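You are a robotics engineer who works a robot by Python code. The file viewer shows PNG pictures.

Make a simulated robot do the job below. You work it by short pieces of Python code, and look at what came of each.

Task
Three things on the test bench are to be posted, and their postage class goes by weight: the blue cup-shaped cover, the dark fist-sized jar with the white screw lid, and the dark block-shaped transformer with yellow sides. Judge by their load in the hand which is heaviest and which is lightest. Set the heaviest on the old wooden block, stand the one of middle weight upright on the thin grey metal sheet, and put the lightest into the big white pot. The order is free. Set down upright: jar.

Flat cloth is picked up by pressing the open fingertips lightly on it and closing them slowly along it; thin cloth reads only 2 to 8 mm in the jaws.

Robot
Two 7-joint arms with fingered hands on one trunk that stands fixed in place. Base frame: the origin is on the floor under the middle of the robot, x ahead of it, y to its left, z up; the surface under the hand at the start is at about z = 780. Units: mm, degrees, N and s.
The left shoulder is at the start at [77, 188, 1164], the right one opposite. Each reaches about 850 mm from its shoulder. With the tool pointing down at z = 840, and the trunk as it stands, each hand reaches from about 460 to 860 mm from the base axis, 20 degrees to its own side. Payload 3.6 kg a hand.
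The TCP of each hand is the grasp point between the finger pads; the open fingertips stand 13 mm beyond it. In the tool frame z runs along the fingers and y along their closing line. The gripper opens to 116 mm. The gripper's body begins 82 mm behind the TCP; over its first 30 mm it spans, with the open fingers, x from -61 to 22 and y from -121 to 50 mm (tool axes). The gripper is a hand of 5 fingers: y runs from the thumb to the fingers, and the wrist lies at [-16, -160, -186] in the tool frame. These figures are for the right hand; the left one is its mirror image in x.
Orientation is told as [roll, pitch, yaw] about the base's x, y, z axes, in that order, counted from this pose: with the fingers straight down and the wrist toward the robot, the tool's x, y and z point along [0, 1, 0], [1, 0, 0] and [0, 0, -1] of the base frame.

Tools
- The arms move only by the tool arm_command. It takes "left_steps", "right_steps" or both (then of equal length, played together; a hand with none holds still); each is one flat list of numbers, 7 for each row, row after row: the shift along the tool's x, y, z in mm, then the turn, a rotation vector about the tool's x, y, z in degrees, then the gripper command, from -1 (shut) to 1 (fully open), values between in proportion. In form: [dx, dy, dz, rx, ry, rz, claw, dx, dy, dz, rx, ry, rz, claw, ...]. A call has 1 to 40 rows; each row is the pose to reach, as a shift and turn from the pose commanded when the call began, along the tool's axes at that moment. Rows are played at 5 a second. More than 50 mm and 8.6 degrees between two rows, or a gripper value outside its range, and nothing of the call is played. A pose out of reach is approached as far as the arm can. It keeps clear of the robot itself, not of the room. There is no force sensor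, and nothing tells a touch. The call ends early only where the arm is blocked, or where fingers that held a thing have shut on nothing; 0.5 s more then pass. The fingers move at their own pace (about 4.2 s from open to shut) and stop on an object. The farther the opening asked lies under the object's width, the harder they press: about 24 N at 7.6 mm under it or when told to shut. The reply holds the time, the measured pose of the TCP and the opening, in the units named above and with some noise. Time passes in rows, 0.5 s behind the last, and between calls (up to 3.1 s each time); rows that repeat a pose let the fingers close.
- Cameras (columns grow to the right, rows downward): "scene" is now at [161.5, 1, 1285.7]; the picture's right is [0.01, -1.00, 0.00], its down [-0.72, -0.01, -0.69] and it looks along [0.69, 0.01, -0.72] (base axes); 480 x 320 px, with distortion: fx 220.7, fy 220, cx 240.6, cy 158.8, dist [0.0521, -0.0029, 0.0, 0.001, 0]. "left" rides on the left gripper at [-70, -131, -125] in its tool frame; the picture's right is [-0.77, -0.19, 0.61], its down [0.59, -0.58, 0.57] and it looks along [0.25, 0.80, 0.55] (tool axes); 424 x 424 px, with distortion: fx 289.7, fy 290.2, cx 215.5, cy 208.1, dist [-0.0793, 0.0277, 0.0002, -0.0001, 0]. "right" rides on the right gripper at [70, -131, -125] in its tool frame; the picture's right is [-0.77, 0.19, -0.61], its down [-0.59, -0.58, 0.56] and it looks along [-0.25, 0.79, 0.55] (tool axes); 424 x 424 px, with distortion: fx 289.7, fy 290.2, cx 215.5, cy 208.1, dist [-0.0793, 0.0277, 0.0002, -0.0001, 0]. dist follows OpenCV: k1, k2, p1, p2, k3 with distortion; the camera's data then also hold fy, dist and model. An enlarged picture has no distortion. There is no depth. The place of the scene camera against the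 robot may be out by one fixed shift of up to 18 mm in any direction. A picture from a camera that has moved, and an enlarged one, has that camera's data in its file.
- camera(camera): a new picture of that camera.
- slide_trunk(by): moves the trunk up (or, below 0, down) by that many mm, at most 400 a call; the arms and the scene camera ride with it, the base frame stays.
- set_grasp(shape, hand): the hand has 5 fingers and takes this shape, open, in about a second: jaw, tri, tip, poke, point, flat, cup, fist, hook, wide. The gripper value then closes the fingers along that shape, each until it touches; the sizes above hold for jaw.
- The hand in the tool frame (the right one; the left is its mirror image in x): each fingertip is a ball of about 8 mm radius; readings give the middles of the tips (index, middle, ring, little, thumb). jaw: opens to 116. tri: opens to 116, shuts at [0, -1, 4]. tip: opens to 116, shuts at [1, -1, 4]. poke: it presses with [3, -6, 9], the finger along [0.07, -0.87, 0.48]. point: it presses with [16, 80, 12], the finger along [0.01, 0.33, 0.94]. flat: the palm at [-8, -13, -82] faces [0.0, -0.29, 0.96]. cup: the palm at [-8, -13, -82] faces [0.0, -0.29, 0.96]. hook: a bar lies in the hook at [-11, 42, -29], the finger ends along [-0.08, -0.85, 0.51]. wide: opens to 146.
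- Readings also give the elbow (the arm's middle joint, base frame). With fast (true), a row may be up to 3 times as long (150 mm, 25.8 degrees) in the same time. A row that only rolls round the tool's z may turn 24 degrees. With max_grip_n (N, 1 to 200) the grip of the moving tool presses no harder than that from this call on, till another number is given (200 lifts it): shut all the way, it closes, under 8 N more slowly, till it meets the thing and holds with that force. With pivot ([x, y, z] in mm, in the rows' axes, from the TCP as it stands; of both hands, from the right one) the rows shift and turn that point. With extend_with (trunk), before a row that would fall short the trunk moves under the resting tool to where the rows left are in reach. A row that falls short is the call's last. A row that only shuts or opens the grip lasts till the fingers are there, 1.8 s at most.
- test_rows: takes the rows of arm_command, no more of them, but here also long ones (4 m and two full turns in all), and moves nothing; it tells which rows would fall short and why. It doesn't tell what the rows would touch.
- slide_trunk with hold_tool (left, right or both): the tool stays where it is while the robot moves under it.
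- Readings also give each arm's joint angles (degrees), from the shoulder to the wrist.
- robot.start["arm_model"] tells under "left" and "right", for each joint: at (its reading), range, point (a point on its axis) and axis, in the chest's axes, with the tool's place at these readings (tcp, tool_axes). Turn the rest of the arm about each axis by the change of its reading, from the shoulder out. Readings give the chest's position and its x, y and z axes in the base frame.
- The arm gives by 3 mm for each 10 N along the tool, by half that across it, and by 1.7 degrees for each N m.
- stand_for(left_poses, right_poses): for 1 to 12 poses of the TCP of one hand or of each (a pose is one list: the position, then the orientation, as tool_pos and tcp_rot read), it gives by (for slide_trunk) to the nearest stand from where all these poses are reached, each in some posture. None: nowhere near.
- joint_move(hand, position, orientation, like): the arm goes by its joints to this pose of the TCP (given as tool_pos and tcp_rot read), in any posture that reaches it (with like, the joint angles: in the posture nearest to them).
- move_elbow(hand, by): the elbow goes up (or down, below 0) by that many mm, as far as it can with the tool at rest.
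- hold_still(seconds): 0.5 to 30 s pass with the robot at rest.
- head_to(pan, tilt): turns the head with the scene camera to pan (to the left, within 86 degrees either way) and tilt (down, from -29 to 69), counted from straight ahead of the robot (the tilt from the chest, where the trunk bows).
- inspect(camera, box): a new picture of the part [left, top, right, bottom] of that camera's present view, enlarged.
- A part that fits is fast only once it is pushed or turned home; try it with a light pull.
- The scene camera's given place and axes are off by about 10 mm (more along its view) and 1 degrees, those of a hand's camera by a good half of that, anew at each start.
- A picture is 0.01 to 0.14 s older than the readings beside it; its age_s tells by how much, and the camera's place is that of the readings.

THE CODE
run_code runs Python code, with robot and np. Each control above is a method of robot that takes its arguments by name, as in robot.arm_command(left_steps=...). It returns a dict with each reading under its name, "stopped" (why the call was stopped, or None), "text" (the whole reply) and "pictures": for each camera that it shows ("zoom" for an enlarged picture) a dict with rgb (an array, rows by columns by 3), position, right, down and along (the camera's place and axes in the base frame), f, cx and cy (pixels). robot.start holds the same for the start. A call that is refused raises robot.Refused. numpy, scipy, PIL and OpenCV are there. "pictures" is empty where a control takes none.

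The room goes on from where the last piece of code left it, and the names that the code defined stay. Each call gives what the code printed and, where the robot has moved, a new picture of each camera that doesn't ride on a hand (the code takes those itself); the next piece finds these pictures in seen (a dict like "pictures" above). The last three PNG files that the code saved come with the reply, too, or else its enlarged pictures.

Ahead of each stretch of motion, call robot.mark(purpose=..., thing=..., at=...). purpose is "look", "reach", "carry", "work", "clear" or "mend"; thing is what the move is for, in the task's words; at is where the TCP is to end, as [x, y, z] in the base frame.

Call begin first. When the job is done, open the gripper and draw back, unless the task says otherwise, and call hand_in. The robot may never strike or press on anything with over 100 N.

Request:
begin()

```text
The code runs in /workdir/runs/start0.
clock: 0.0
left_tool_pos: [463.1, 187.7, 1199.8]
left_tcp_rot: [-0.1, 0.0, 0.0]
left_gripper_width: 115.7
left_shape: jaw
left_fingertips: [[-8.4, 66.8, 4.8], [10.1, 65.8, 4.9], [27.5, 66.1, 0.2], [44.1, 66.4, -19.1], [0.2, -67.2, 3.3]]
left_joint angles: [77.3, 68.2, -11.4, 128.0, 75.0, -115.0, 60.7]
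left_elbow: [282.2, 421.0, 1199.1]
right_tool_pos: [482.2, -159.7, 1218.1]
right_tcp_rot: [0.0, 0.0, -0.1]
right_gripper_width: 116.0
right_shape: jaw
right_fingertips: [[9.1, 65.4, 5.4], [-9.4, 65.9, 5.0], [-28.6, 65.7, 0.4], [-43.9, 65.7, -20.3], [0.4, -66.7, 4.0]]
right_joint angles: [85.7, 64.1, -19.6, 122.4, 72.3, -115.1, 61.6]
right_elbow: [307.3, -396.0, 1217.9]
trunk travel left (down, up): [-347.0, 416.0]
chest position: [35.7, 0.2, 1154.4]
chest axes: [[0.993, -0.0004, -0.1185], [0.0004, 1.0, 0.0], [0.1185, 0.0, 0.993]]
head pan, tilt: [0.6, 46.1]
at 0 s; pictures: scene
```

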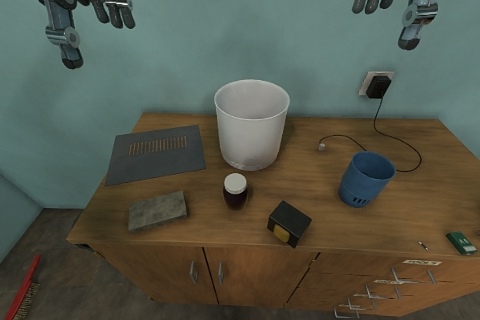

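```python
from PIL import Image
import cv2, json
print(robot.start.keys())
print(json.dumps(robot.start['arm_model'], default=str)[:4000])
p=robot.start['pictures']['scene']
print({k:v for k,v in p.items() if k!='rgb'})
def save(p,name,scale=1):
    im=Image.fromarray(np.asarray(p['rgb']).astype('uint8'))
    if scale!=1: im=im.resize((int(im.width*scale),int(im.height*scale)),Image.LANCZOS)
    im.save(name)
Z={}
for n,b in dict(a=[90,60,330,260],b=[200,160,330,260],c=[320,135,420,225]).items():
    r=robot.inspect(camera='scene',box=b)
    Z[n]=r['pictures']['zoom']
    print({k:v for k,v in Z[n].items() if k!='rgb'}, Z[n]['rgb'].shape)
    save(Z[n],n+'.png')
```

```text
dict_keys(['stopped', 'text', 'clock', 'left_tool_pos', 'left_tcp_rot', 'left_gripper_width', 'left_shape', 'left_fingertips', 'left_joint angles', 'left_elbow', 'right_tool_pos', 'right_tcp_rot', 'right_gripper_width', 'right_shape', 'right_fingertips', 'right_joint angles', 'right_elbow', 'trunk travel left (down, up)', 'chest position', 'chest axes', 'head pan, tilt', 'pictures', 'arm_model'])
{"left": {"at": [77.32, 68.2, -11.44, 127.95, 74.98, -114.97, 60.71], "range": [[-66.0, 170.0], [-23.0, 147.0], [-147.0, 147.0], [2.0, 144.0], [-164.0, 164.0], [-115.0, 115.0], [-172.0, 172.0]], "point": [[19.6, 124.6, 0.1], [39.2, 187.9, 15.1], [96.7, 261.3, 24.3], [241.3, 420.9, 70.3], [253.8, 359.0, 143.5], [236.2, 204.2, 262.1], [281.2, 204.2, 230.4]], "axis": [[0.0001, -0.9553, -0.2955], [0.2191, -0.2883, 0.9321], [-0.6138, -0.7834, -0.098], [0.7, -0.4825, -0.5265], [0.0895, 0.7907, -0.6056], [-0.503, -0.4889, -0.7127], [-0.8171, 0.0002, 0.5765]], "slides": [false, false, false, false, false, false, false], "tcp": [417.2, 187.9, 96.0], "tool_axes": [[0.0004, 1.0, 0.0001], [0.993, -0.0004, 0.1183], [0.1183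, 0.0001, -0.993]]}, "right": {"at": [85.7, 64.1, -19.6, 122.35, 72.26, -115.13, 61.59], "range": [[-66.0, 170.0], [-23.0, 147.0], [-147.0, 147.0], [2.0, 144.0], [-164.0, 164.0], [-115.0, 115.0], [-172.0, 172.0]], "point": [[19.6, -124.6, 0.1], [39.6, -187.1, 17.9], [103.4, -253.9, 33.5], [261.3, -395.2, 93.7], [273.9, -331.7, 165.5], [254.6, -175.8, 282.3], [299.5, -175.8, 250.6]], "axis": [[-0.0001, -0.9553, 0.2955], [-0.0747, -0.2947, -0.9527], [0.6812, -0.7128, 0.1671], [-0.6611, -0.5007, 0.5588], [-0.0987, 0.7963, 0.5968], [0.5071, -0.4758, 0.7187], [0.8171, 0.0, -0.5765]], "slides": [false, false, false, false, false, false, false], "tcp": [435.6, -159.6, 116.3], "tool_axes": [[-0.0001, 1.0, 0.0], [0.993, 0.0001, 0.1183], [0.1183, 0.0, -0.993]]}}
{'position': array([1.6150e+02, 1.0000e+00, 1.2857e+03]), 'right': array([ 0.0095, -1.    ,  0.    ]), 'down': array([-0.7212, -0.0069, -0.6927]), 'along': array([ 0.6926,  0.0066, -0.7213]), 'f': 220.7, 'cx': 240.6, 'cy': 158.8, 'fy': 220.0, 'dist': array([ 0.0521, -0.0029,  0.    ,  0.001 ,  0.    ]), 'model': 'radial', 'age_s': 0.086}
{'position': array([1.6150e+02, 1.0000e+00, 1.2857e+03]), 'right': array([ 0.0095, -1.    ,  0.    ]), 'down': array([-0.7212, -0.0069, -0.6927]), 'along': array([ 0.6926,  0.0066, -0.7213]), 'f': 355.9, 'cx': 287.5, 'cy': 158.1, 'age_s': 0.086} (320, 480, 3)
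{'position': array([1.6150e+02, 1.0000e+00, 1.2857e+03]), 'right': array([ 0.0095, -1.    ,  0.    ]), 'down': array([-0.7212, -0.0069, -0.6927]), 'along': array([ 0.6926,  0.0066, -0.7213]), 'f': 712.2, 'cx': 162.5, 'cy': -3.9, 'age_s': 0.086} (320, 480, 3)
{'position': array([1.6150e+02, 1.0000e+00, 1.2857e+03]), 'right': array([ 0.0095, -1.    ,  0.    ]), 'down': array([-0.7212, -0.0069, -0.6927]), 'along': array([ 0.6926,  0.0066, -0.7213]), 'f': 790.6, 'cx': -211.4, 'cy': 84.9, 'age_s': 0.086} (320, 480, 3)
at 0 s; pictures: a.png, b.png, c.png
```

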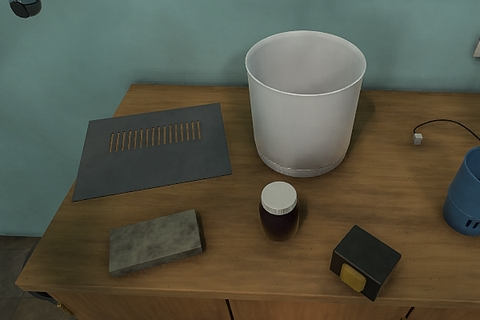

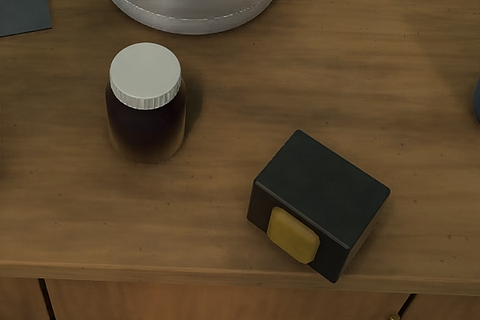

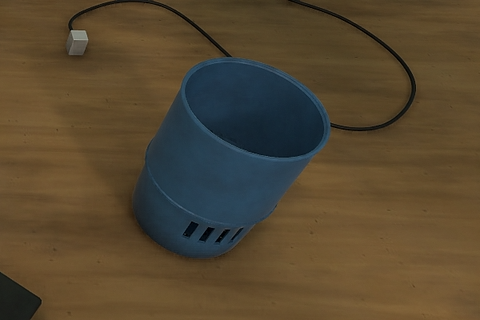

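```python
for n,b in dict(jar=[210,165,260,215],tr=[260,195,320,255],cov=[330,145,402,215],blk=[120,180,200,240],sheet=[95,115,215,195],pot=[200,70,305,180]).items():
    r=robot.inspect(camera='scene',box=b)
    Z[n]=r['pictures']['zoom']
    save(Z[n],n+'.png',2)
HL=robot.camera(camera='left')['pictures']['left']; HR=robot.camera(camera='right')['pictures']['right']
save(HL,'hl.png',2);save(HR,'hr.png',2)
for p in (HL,HR): print({k:v for k,v in p.items() if k!='rgb'})
```

```text
{'position': array([ 330.3,  117.3, 1325.9]), 'right': array([-0.1886, -0.7695, -0.6102]), 'down': array([-0.577 ,  0.5896, -0.5653]), 'along': array([ 0.7947,  0.2455, -0.5552]), 'f': 289.7, 'cx': 215.5, 'cy': 208.1, 'fy': 290.2, 'dist': array([-0.0793,  0.0277,  0.0002, -0.0001,  0.    ]), 'model': 'radial', 'age_s': 0.099}
{'position': array([ 351.6,  -90.3, 1342.7]), 'right': array([ 0.1867, -0.769 ,  0.6114]), 'down': array([-0.5771, -0.5896, -0.5652]), 'along': array([ 0.7951, -0.2473, -0.5538]), 'f': 289.7, 'cx': 215.5, 'cy': 208.1, 'fy': 290.2, 'dist': array([-0.0793,  0.0277,  0.0002, -0.0001,  0.    ]), 'model': 'radial', 'age_s': 0.1}
at 0 s; pictures: pot.png, hl.png, hr.png
```

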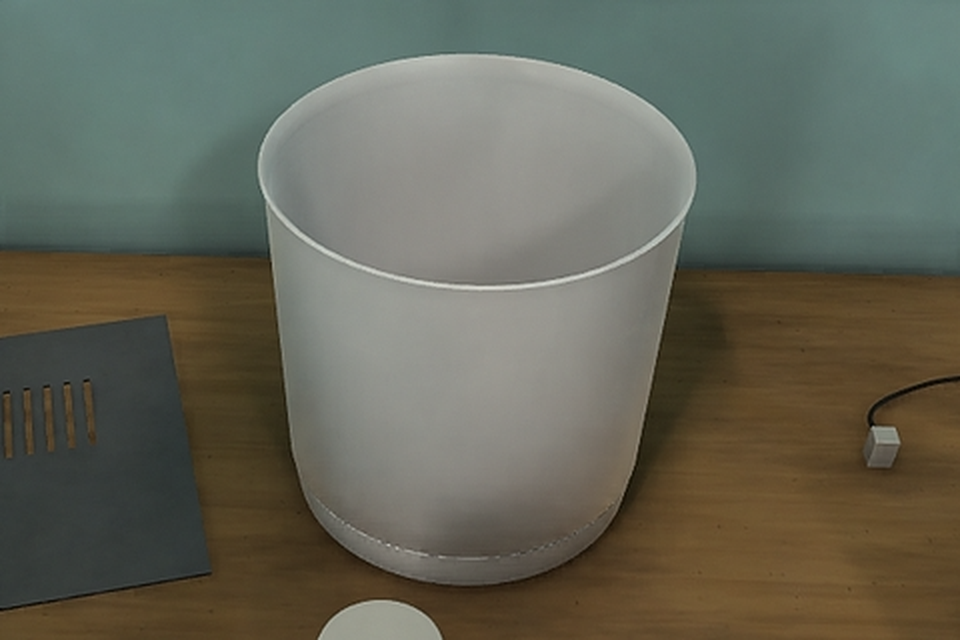

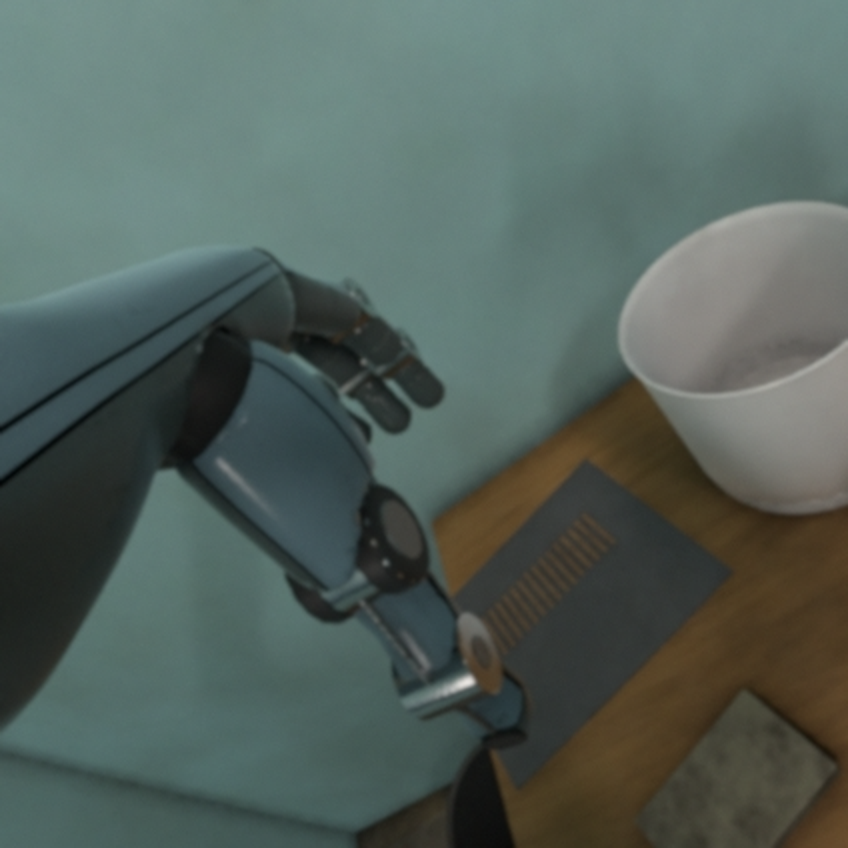

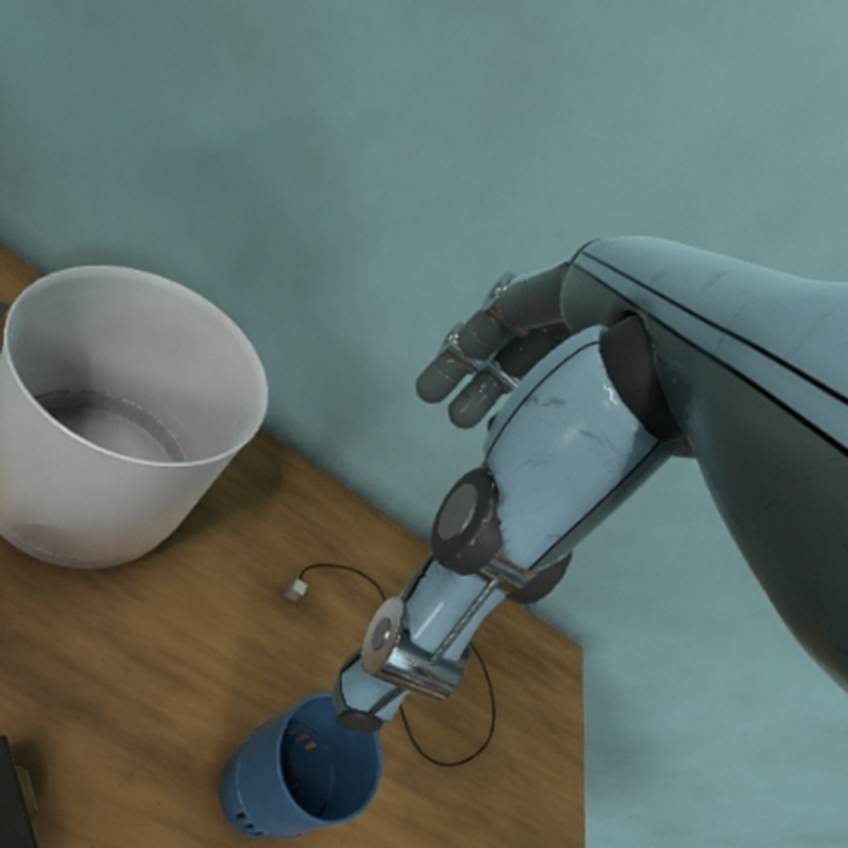

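View /workdir/runs/start0/jar.png

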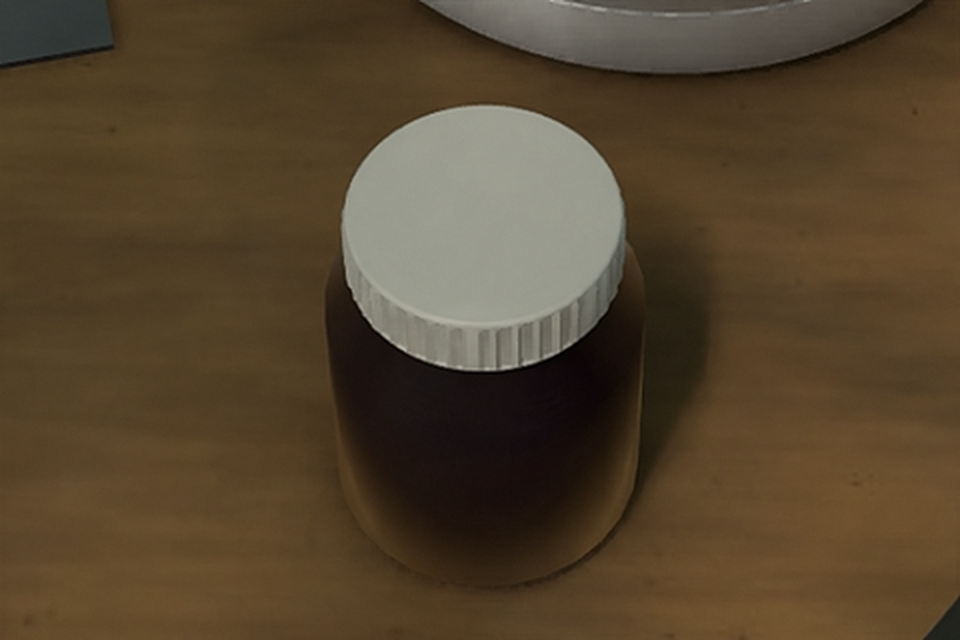

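View /workdir/runs/start0/tr.png

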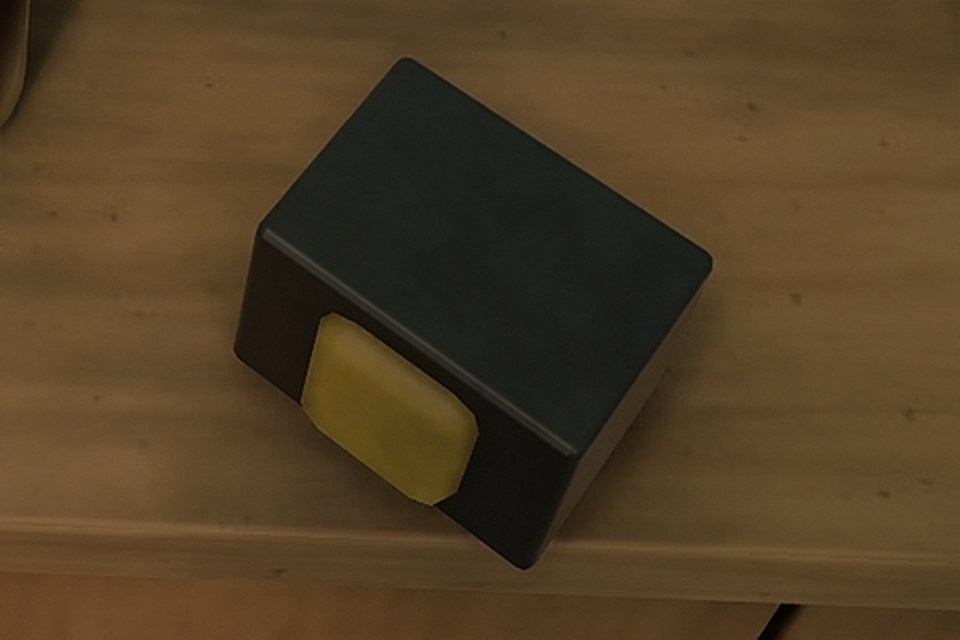

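View /workdir/runs/start0/cov.png

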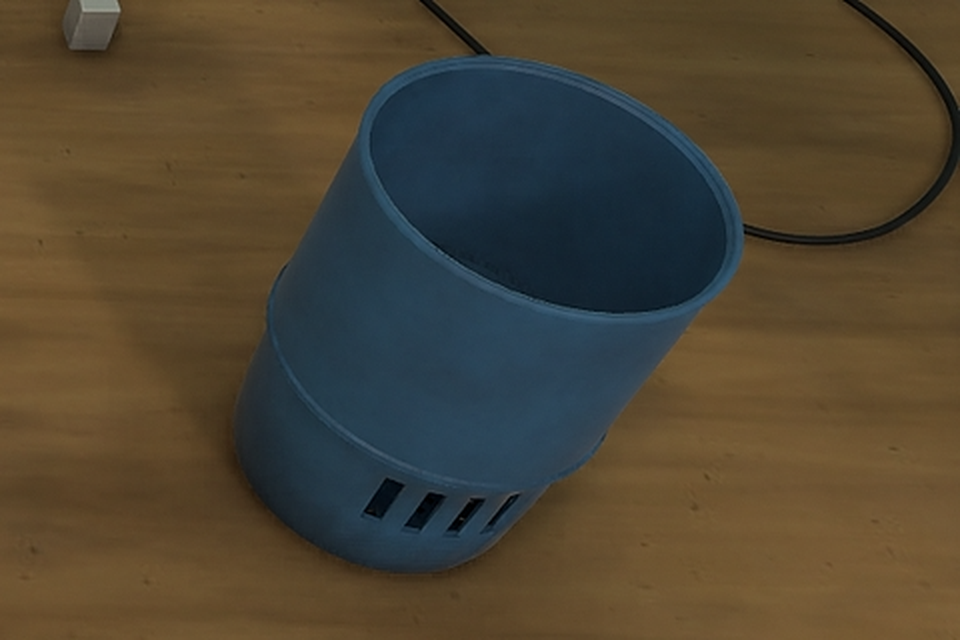

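View /workdir/runs/start0/blk.png

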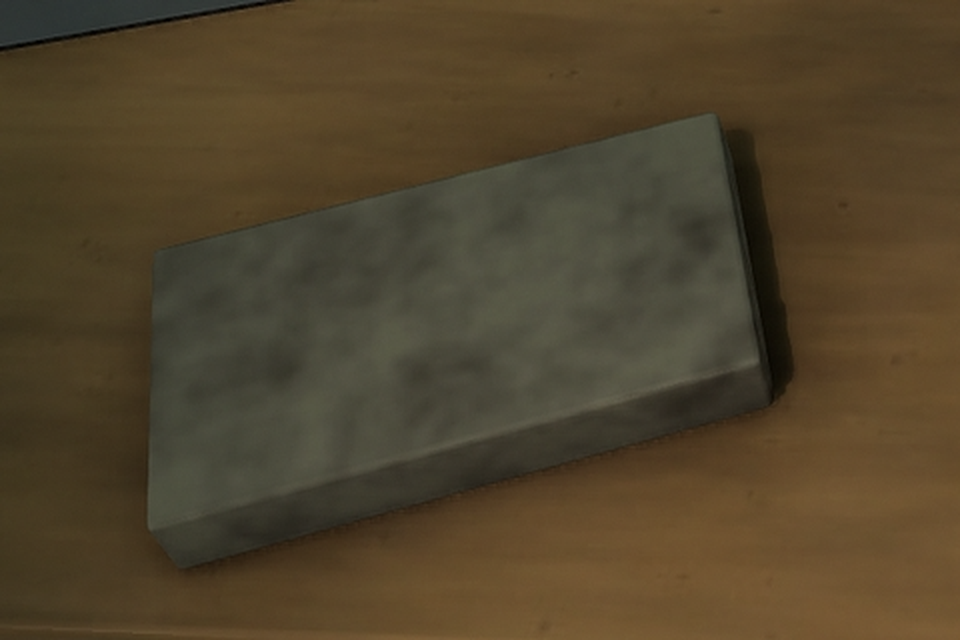

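View /workdir/runs/start0/sheet.png

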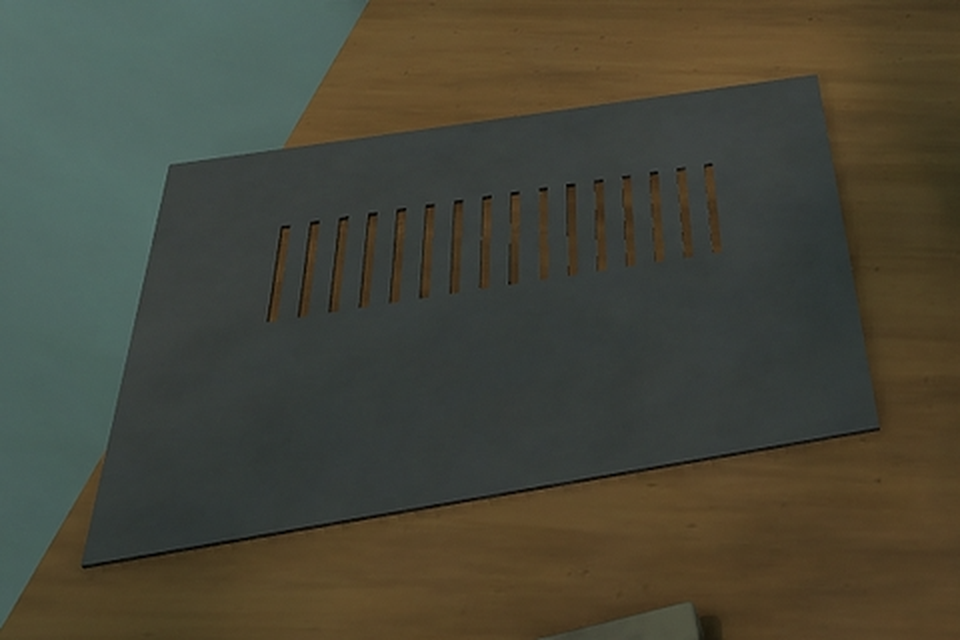

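```python
from scipy.spatial.transform import Rotation as Rot
from scipy.optimize import least_squares
np.set_printoptions(precision=2,suppress=True,linewidth=160)
def ray(p,u,v,s=1):
    # u,v in a picture saved at scale s
    u=(u+0.5)/s-0.5; v=(v+0.5)/s-0.5
    K=np.array([[p['f'],0,p['cx']],[0,p.get('fy',p['f']),p['cy']],[0,0,1.]])
    if p.get('dist') is not None:
        x,y=cv2.undistortPoints(np.array([[[u,v]]],float),K,np.array(p['dist'],float))[0,0]
    else: x,y=(u-K[0,2])/K[0,0],(v-K[1,2])/K[1,1]
    d=x*np.array(p['right'])+y*np.array(p['down'])+np.array(p['along'])
    return np.array(p['position'],float),d/np.linalg.norm(d)
def onz(p,u,v,z,s=1):
    o,d=ray(p,u,v,s); return o+d*(z-o[2])/d[2]
def proj(p,P,s=1):
    P=np.atleast_2d(P)-np.array(p['position'])
    c=np.stack([P@np.array(p['right']),P@np.array(p['down']),P@np.array(p['along'])],1)
    K=np.array([[p['f'],0,p['cx']],[0,p.get('fy',p['f']),p['cy']],[0,0,1.]])
    d=np.array(p['dist'],float) if p.get('dist') is not None else np.zeros(5)
    uv=cv2.projectPoints(c.astype(float),np.zeros(3),np.zeros(3),K,d)[0][:,0]
    return (uv+0.5)*s-0.5
def tri(*rays):
    A=np.zeros((3,3));b=np.zeros(3)
    for o,d in rays:
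        M=np.eye(3)-np.outer(d,d);A+=M;b+=M@o
    P=np.linalg.solve(A,b)
    return P,[round(float(np.linalg.norm(np.cross(P-o,d))),1) for o,d in rays]
print('sheet far right',tri(ray(Z['sheet'],817,75,2),ray(HL,587,460,2)))
print('sheet near right',tri(ray(Z['sheet'],879,428,2),ray(HL,733,573,2)))
print('sheet near left',tri(ray(Z['sheet'],82,566,2),ray(HL,519,789,2)))
print('blk far right',tri(ray(Z['blk'],716,114,2),ray(HL,745,689,2)))
print('blk near right',tri(ray(Z['blk'],759,362,2),ray(HL,836,766,2)))
print('plug',tri(ray(Z['pot'],882,445,2),ray(HR,297,590,2)))
for n,pts in dict(sheet=[(817,75),(879,428),(82,566),(170,165)],blk=[(772,402),(182,568)],tr=[(234,350),(526,571)],jar=[(485,588)],cov=[(400,573)],pot=[(470,585)]).items():
    print(n,[onz(Z[n],u,v,780,2) for u,v in pts])
r=robot.camera(camera='scene'); print(r.keys()); print(r['text'])
```

```text
sheet far right (array([864.  , 177.16, 747.45]), [2.9, 2.9])
sheet near right (array([623.71, 115.24, 757.95]), [0.9, 0.9])
sheet near left (array([537.  , 390.  , 778.31]), [3.3, 3.3])
blk far right (array([518.23, 163.35, 786.83]), [0.2, 0.2])
blk near right (array([444.43, 138.18, 791.41]), [0.1, 0.1])
plug (array([ 729.58, -262.76,  764.68]), [11.3, 11.3])
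sheet [array([823.97, 164.51, 780.  ]), array([605.02, 109.81, 780.  ]), array([537.12, 385.57, 780.  ]), array([756.48, 441.26, 780.  ])]
blk [array([440.45, 136.32, 780.  ]), array([398.06, 261.66, 780.  ])]
tr [array([415.2 , -60.36, 780.  ]), array([ 365.52, -118.88,  780.  ])]
jar [array([459.96,  17.37, 780.  ])]
cov [array([ 473.89, -295.05,  780.  ])]
pot [array([597.96, -25.  , 780.  ])]
dict_keys(['stopped', 'text', 'taken', 'pictures'])
taken
at 0 s; pictures: none, as the robot has not moved
```

```python
def fitcirc(p,pts,z,s=2):
    P=np.array([onz(p,u,v,z,s)[:2] for u,v in pts])
    f=lambda q:np.linalg.norm(P-q[:2],axis=1)-q[2]
    q=least_squares(f,[*P.mean(0),30]).x
    return q,np.abs(f(q)).max()
jar_top=[(485,104),(342,215),(625,212),(485,322),(385,135),(585,137),(380,290),(590,288)]
jar_bot=[(485,588),(420,574),(370,541),(345,500),(550,575),(600,541),(630,495)]
print('jar bottom',fitcirc(Z['jar'],jar_bot,783))
for z in (860,870,880,890): print(z,fitcirc(Z['jar'],jar_top,z))
cov_top=[(480,56),(400,74),(360,135),(385,205),(470,277),(560,312),(640,321),(710,298),(744,235),(715,165),(640,103),(560,69)]
cov_bot=[(236,440),(260,497),(320,548),(400,573),(460,564)]
print('cov bottom',fitcirc(Z['cov'],cov_bot,785))
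for z in (880,890,900,910,920): print(z,fitcirc(Z['cov'],cov_top,z))
pot_top=[(475,53),(340,82),(258,165),(300,238),(390,280),(480,291),(600,272),(670,230),(697,175),(640,98)]
pot_bot=[(470,585),(380,569),(325,533),(550,573),(600,538)]
print('pot bottom',fitcirc(Z['pot'],pot_bot,781))
for z in (940,960,970,980,990,1000): print(z,fitcirc(Z['pot'],pot_top,z))
tr_top=[(407,55),(716,262),(577,458),(257,228)]
for z in (830,840,845,850):
    P=np.array([onz(Z['tr'],u,v,z,2) for u,v in tr_top]); print(z,P[:,:2].round(1).tolist(),[np.linalg.norm(P[i]-P[i-1]).round(1) for i in range(4)])
blk_top=[(716,114),(759,362),(149,529),(156,251)]
for z in (795,800,805):
    P=np.array([onz(Z['blk'],u,v,z,2) for u,v in blk_top]); print(z,P[:,:2].round(1).tolist(),[np.linalg.norm(P[i]-P[i-1]).round(1) for i in range(4)])
S0=robot.start['pictures']['scene']
print([onz(S0,u,v,780) for u,v in [(67,239),(142,112),(438,118),(470,256),(270,245)]])
r=robot.test_rows(right_steps=[0,0,10,0,0,0,1]); print(r)
save(S0,'s0.png',3)
```

```text
jar bottom (array([489.34,  17.62,  31.04]), np.float64(0.15426972850155707))
860 (array([493.96,  17.14,  26.64]), np.float64(0.6536568869257451))
870 (array([486.15,  16.76,  26.02]), np.float64(0.6383020155512824))
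880 (array([478.34,  16.38,  25.39]), np.float64(0.622947143934848))
890 (array([470.53,  16.  ,  24.77]), np.float64(0.6075922724962552))
cov bottom (array([ 507.66, -295.2 ,   36.94]), np.float64(0.04416553594125361))
880 (array([ 534.13, -318.53,   47.88]), np.float64(0.4101555481984889))
890 (array([ 524.95, -310.66,   46.7 ]), np.float64(0.4000457245480291))
900 (array([ 515.76, -302.78,   45.52]), np.float64(0.38993590083435237))
910 (array([ 506.58, -294.9 ,   44.34]), np.float64(0.37982607703835924))
920 (array([ 497.39, -287.03,   43.16]), np.float64(0.36971625337949376))
pot bottom (array([690.37, -22.94,  94.09]), np.float64(1.2304758152051818))
940 (array([744.44, -26.32, 110.48]), np.float64(3.2527287833640344))
960 (array([710.72, -24.74, 104.09]), np.float64(3.0645466149150735))
970 (array([693.86, -23.95, 100.89]), np.float64(2.9704555294174355))
980 (array([676.99, -23.16,  97.7 ]), np.float64(2.8763644449070256))
990 (array([660.13, -22.37,  94.5 ]), np.float64(2.782273359754768))
1000 (array([643.27, -21.58,  91.31]), np.float64(2.6881822763297265))
830 [[461.7, -98.5], [410.9, -157.3], [367.9, -120.7], [418.0, -61.2]] [np.float64(57.5), np.float64(77.7), np.float64(56.5), np.float64(77.7)]
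840 [[455.1, -96.3], [405.4, -153.9], [363.3, -118.0], [412.3, -59.8]] [np.float64(56.2), np.float64(76.0), np.float64(55.3), np.float64(76.0)]
845 [[451.8, -95.2], [402.7, -152.1], [361.1, -116.7], [409.5, -59.2]] [np.float64(55.6), np.float64(75.1), np.float64(54.7), np.float64(75.2)]
850 [[448.5, -94.1], [400.0, -150.4], [358.8, -115.3], [406.7, -58.5]] [np.float64(54.9), np.float64(74.3), np.float64(54.0), np.float64(74.3)]
795 [[512.5, 160.5], [442.4, 137.1], [400.0, 264.3], [471.0, 288.1]] [np.float64(134.1), np.float64(73.9), np.float64(134.1), np.float64(74.9)]
800 [[509.0, 158.9], [439.6, 135.7], [397.5, 261.7], [467.8, 285.1]] [np.float64(132.8), np.float64(73.2), np.float64(132.7), np.float64(74.1)]
805 [[505.4, 157.3], [436.7, 134.3], [395.1, 259.0], [464.7, 282.2]] [np.float64(131.4), np.float64(72.4), np.float64(131.4), np.float64(73.4)]
[array([387.24, 402.05, 780.  ]), array([899.56, 396.35, 780.  ]), array([ 863.09, -719.21,  780.  ]), array([ 361.95, -488.38,  780.  ]), array([372.8 , -64.33, 780.  ])]
{'stopped': None, 'text': 'every row is in reach\nright fingertips at the last pose, as now bent (base frame): [[548.0, -151.0, 1203.0], [548.0, -170.0, 1203.0], [548.0, -188.0, 1208.0], [548.0, -204.0, 1228.0], [415.0, -160.0, 1204.0]]', 'every row is in reach': '', 'right fingertips at the last pose, as now bent (base frame)': [[548.0, -151.0, 1203.0], [548.0, -170.0, 1203.0], [548.0, -188.0, 1208.0], [548.0, -204.0, 1228.0], [415.0, -160.0, 1204.0]], 'pictures': {}}
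at 0 s; pictures: scene, s0.png
```

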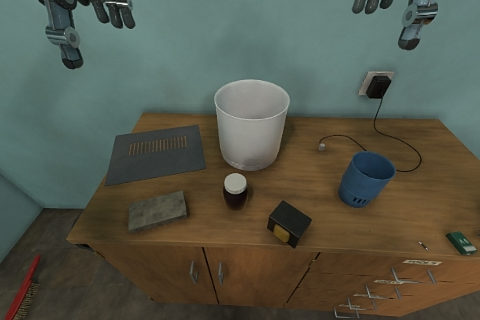

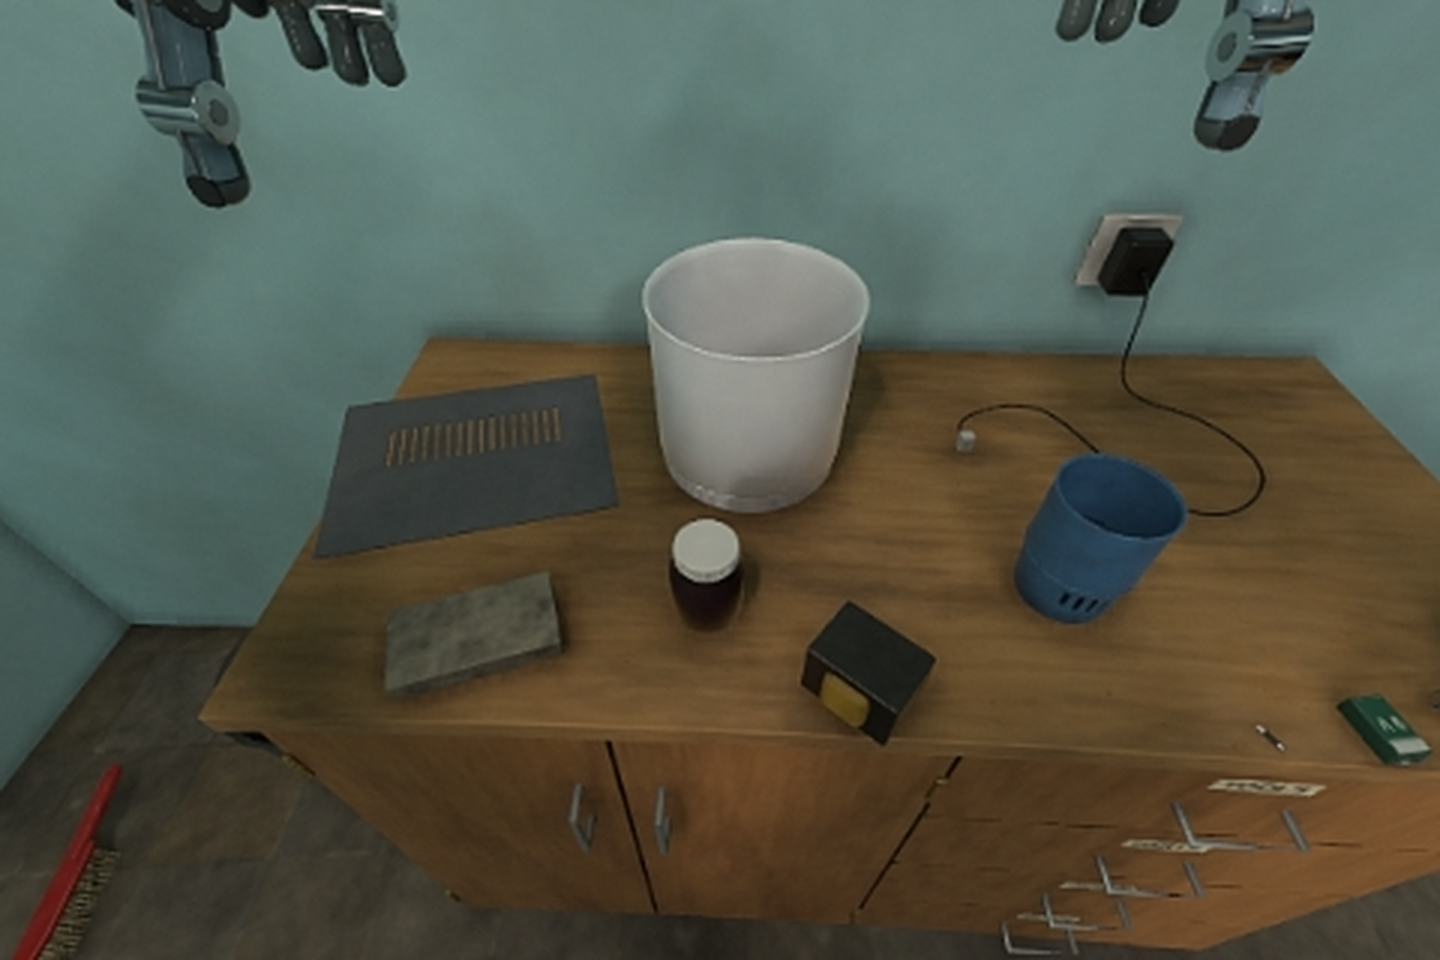

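```python
for h in ('left','right'):
    A=[]
    for i in range(12):
        p=robot.camera(camera=h)['pictures'][h]; A.append([*p['position'],*(1000*p['along'])])
    A=np.array(A); print(h,A.mean(0),A.std(0))
def sf(**k):
    r=robot.stand_for(**k); print(k, '->', r['text'])
sf(right_poses=[[411,-107,805,0,0,49.5],[411,-107,900,0,0,49.5]])
for yaw in (18,70,90,108): sf(right_poses=[[453,210,825,0,0,yaw],[453,210,900,0,0,yaw]])
for yaw in (0,-30,-50): sf(left_poses=[[489,17,830,0,0,yaw],[489,17,920,0,0,yaw]])
sf(left_poses=[[640,260,830,0,0,0],[640,260,920,0,0,0]])
for yaw in (-15,0,20,40): sf(right_poses=[[507,-295,885,0,0,yaw],[507,-295,1000,0,0,yaw]])
for yaw in (0,20,40): sf(right_poses=[[690,-23,895,0,0,yaw],[690,-23,1110,0,0,yaw]])
```

```text
left [ 330.3  117.3 1325.9  794.7  245.5 -555.2] [0. 0. 0. 0. 0. 0.]
right [ 351.6  -90.3 1342.7  795.1 -247.3 -553.8] [0. 0. 0. 0. 0. 0.]
{'right_poses': [[411, -107, 805, 0, 0, 49.5], [411, -107, 900, 0, 0, 49.5]]} -> by: 0.0
{'right_poses': [[453, 210, 825, 0, 0, 18], [453, 210, 900, 0, 0, 18]]} -> by: 0.0
{'right_poses': [[453, 210, 825, 0, 0, 70], [453, 210, 900, 0, 0, 70]]} -> by: 0.0
{'right_poses': [[453, 210, 825, 0, 0, 90], [453, 210, 900, 0, 0, 90]]} -> by: 0.0
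{'right_poses': [[453, 210, 825, 0, 0, 108], [453, 210, 900, 0, 0, 108]]} -> by: -100.0
{'left_poses': [[489, 17, 830, 0, 0, 0], [489, 17, 920, 0, 0, 0]]} -> by: 0.0
{'left_poses': [[489, 17, 830, 0, 0, -30], [489, 17, 920, 0, 0, -30]]} -> by: 0.0
{'left_poses': [[489, 17, 830, 0, 0, -50], [489, 17, 920, 0, 0, -50]]} -> by: 0.0
{'left_poses': [[640, 260, 830, 0, 0, 0], [640, 260, 920, 0, 0, 0]]} -> by: 0.0
{'right_poses': [[507, -295, 885, 0, 0, -15], [507, -295, 1000, 0, 0, -15]]} -> by: 0.0
{'right_poses': [[507, -295, 885, 0, 0, 0], [507, -295, 1000, 0, 0, 0]]} -> by: 0.0
{'right_poses': [[507, -295, 885, 0, 0, 20], [507, -295, 1000, 0, 0, 20]]} -> by: 0.0
{'right_poses': [[507, -295, 885, 0, 0, 40], [507, -295, 1000, 0, 0, 40]]} -> by: 0.0
{'right_poses': [[690, -23, 895, 0, 0, 0], [690, -23, 1110, 0, 0, 0]]} -> by: 0.0
{'right_poses': [[690, -23, 895, 0, 0, 20], [690, -23, 1110, 0, 0, 20]]} -> by: 0.0
{'right_poses': [[690, -23, 895, 0, 0, 40], [690, -23, 1110, 0, 0, 40]]} -> by: -100.0
at 0 s; pictures: scene
```

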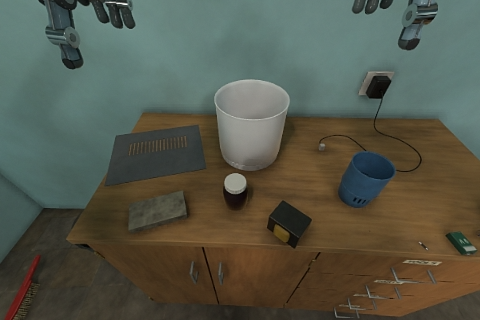

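```python
def zoom(cam,box):
    return robot.inspect(camera=cam,box=[int(round(b)) for b in box])['pictures']['zoom']
def mosaic(cam,S=3,region=None):
    # undistorted high-res picture from enlarged tiles
    base=robot.camera(camera=cam)['pictures'][cam]
    H,W=base['rgb'].shape[:2]
    f=base['f']*S; cx=(base['cx']+.5)*S-.5; cy=(base['cy']+.5)*S-.5
    acc=np.zeros((H*S,W*S,3),np.float32); wt=np.zeros((H*S,W*S),np.float32)
    tw,th=int(W/S),int(H/S)
    x0,y0,x1,y1=region or (0,0,W,H)
    nx=max(1,int(np.ceil((x1-x0-tw)/(tw*0.85)))+1); ny=max(1,int(np.ceil((y1-y0-th)/(th*0.85)))+1)
    for x in np.linspace(x0,max(x0,x1-tw),nx):
        for y in np.linspace(y0,max(y0,y1-th),ny):
            z=zoom(cam,[x,y,min(W,x+tw),min(H,y+th)])
            k=f/z['f']; M=np.array([[k,0,cx-k*z['cx']],[0,k,cy-k*z['cy']]])
            h,w=z['rgb'].shape[:2]
            m=np.outer(np.minimum(np.arange(h),np.arange(h)[::-1]).clip(0,30),np.minimum(np.arange(w),np.arange(w)[::-1]).clip(0,30)).astype(np.float32)
            mm=cv2.warpAffine(m,M,(W*S,H*S)); acc+=cv2.warpAffine(z['rgb'].astype(np.float32),M,(W*S,H*S),flags=cv2.INTER_CUBIC,borderMode=cv2.BORDER_REPLICATE)*mm[...,None]; wt+=mm
    out={k:np.array(base[k]) for k in ('position','right','down','along')}
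    out.update(f=f,cx=cx,cy=cy,rgb=(acc/np.maximum(wt,1e-3)[...,None]).clip(0,255).astype('uint8'),cam=cam)
    return out
import time
t=time.time()
MS0=mosaic('scene',4); print(time.time()-t)
ML0=mosaic('left',3); MR0=mosaic('right',3); print(time.time()-t)
save(MS0,'ms0.png');save(ML0,'ml0.png');save(MR0,'mr0.png')
```

```text
15.512380599975586
39.48357391357422
at 0 s; pictures: ms0.png, ml0.png, mr0.png
```

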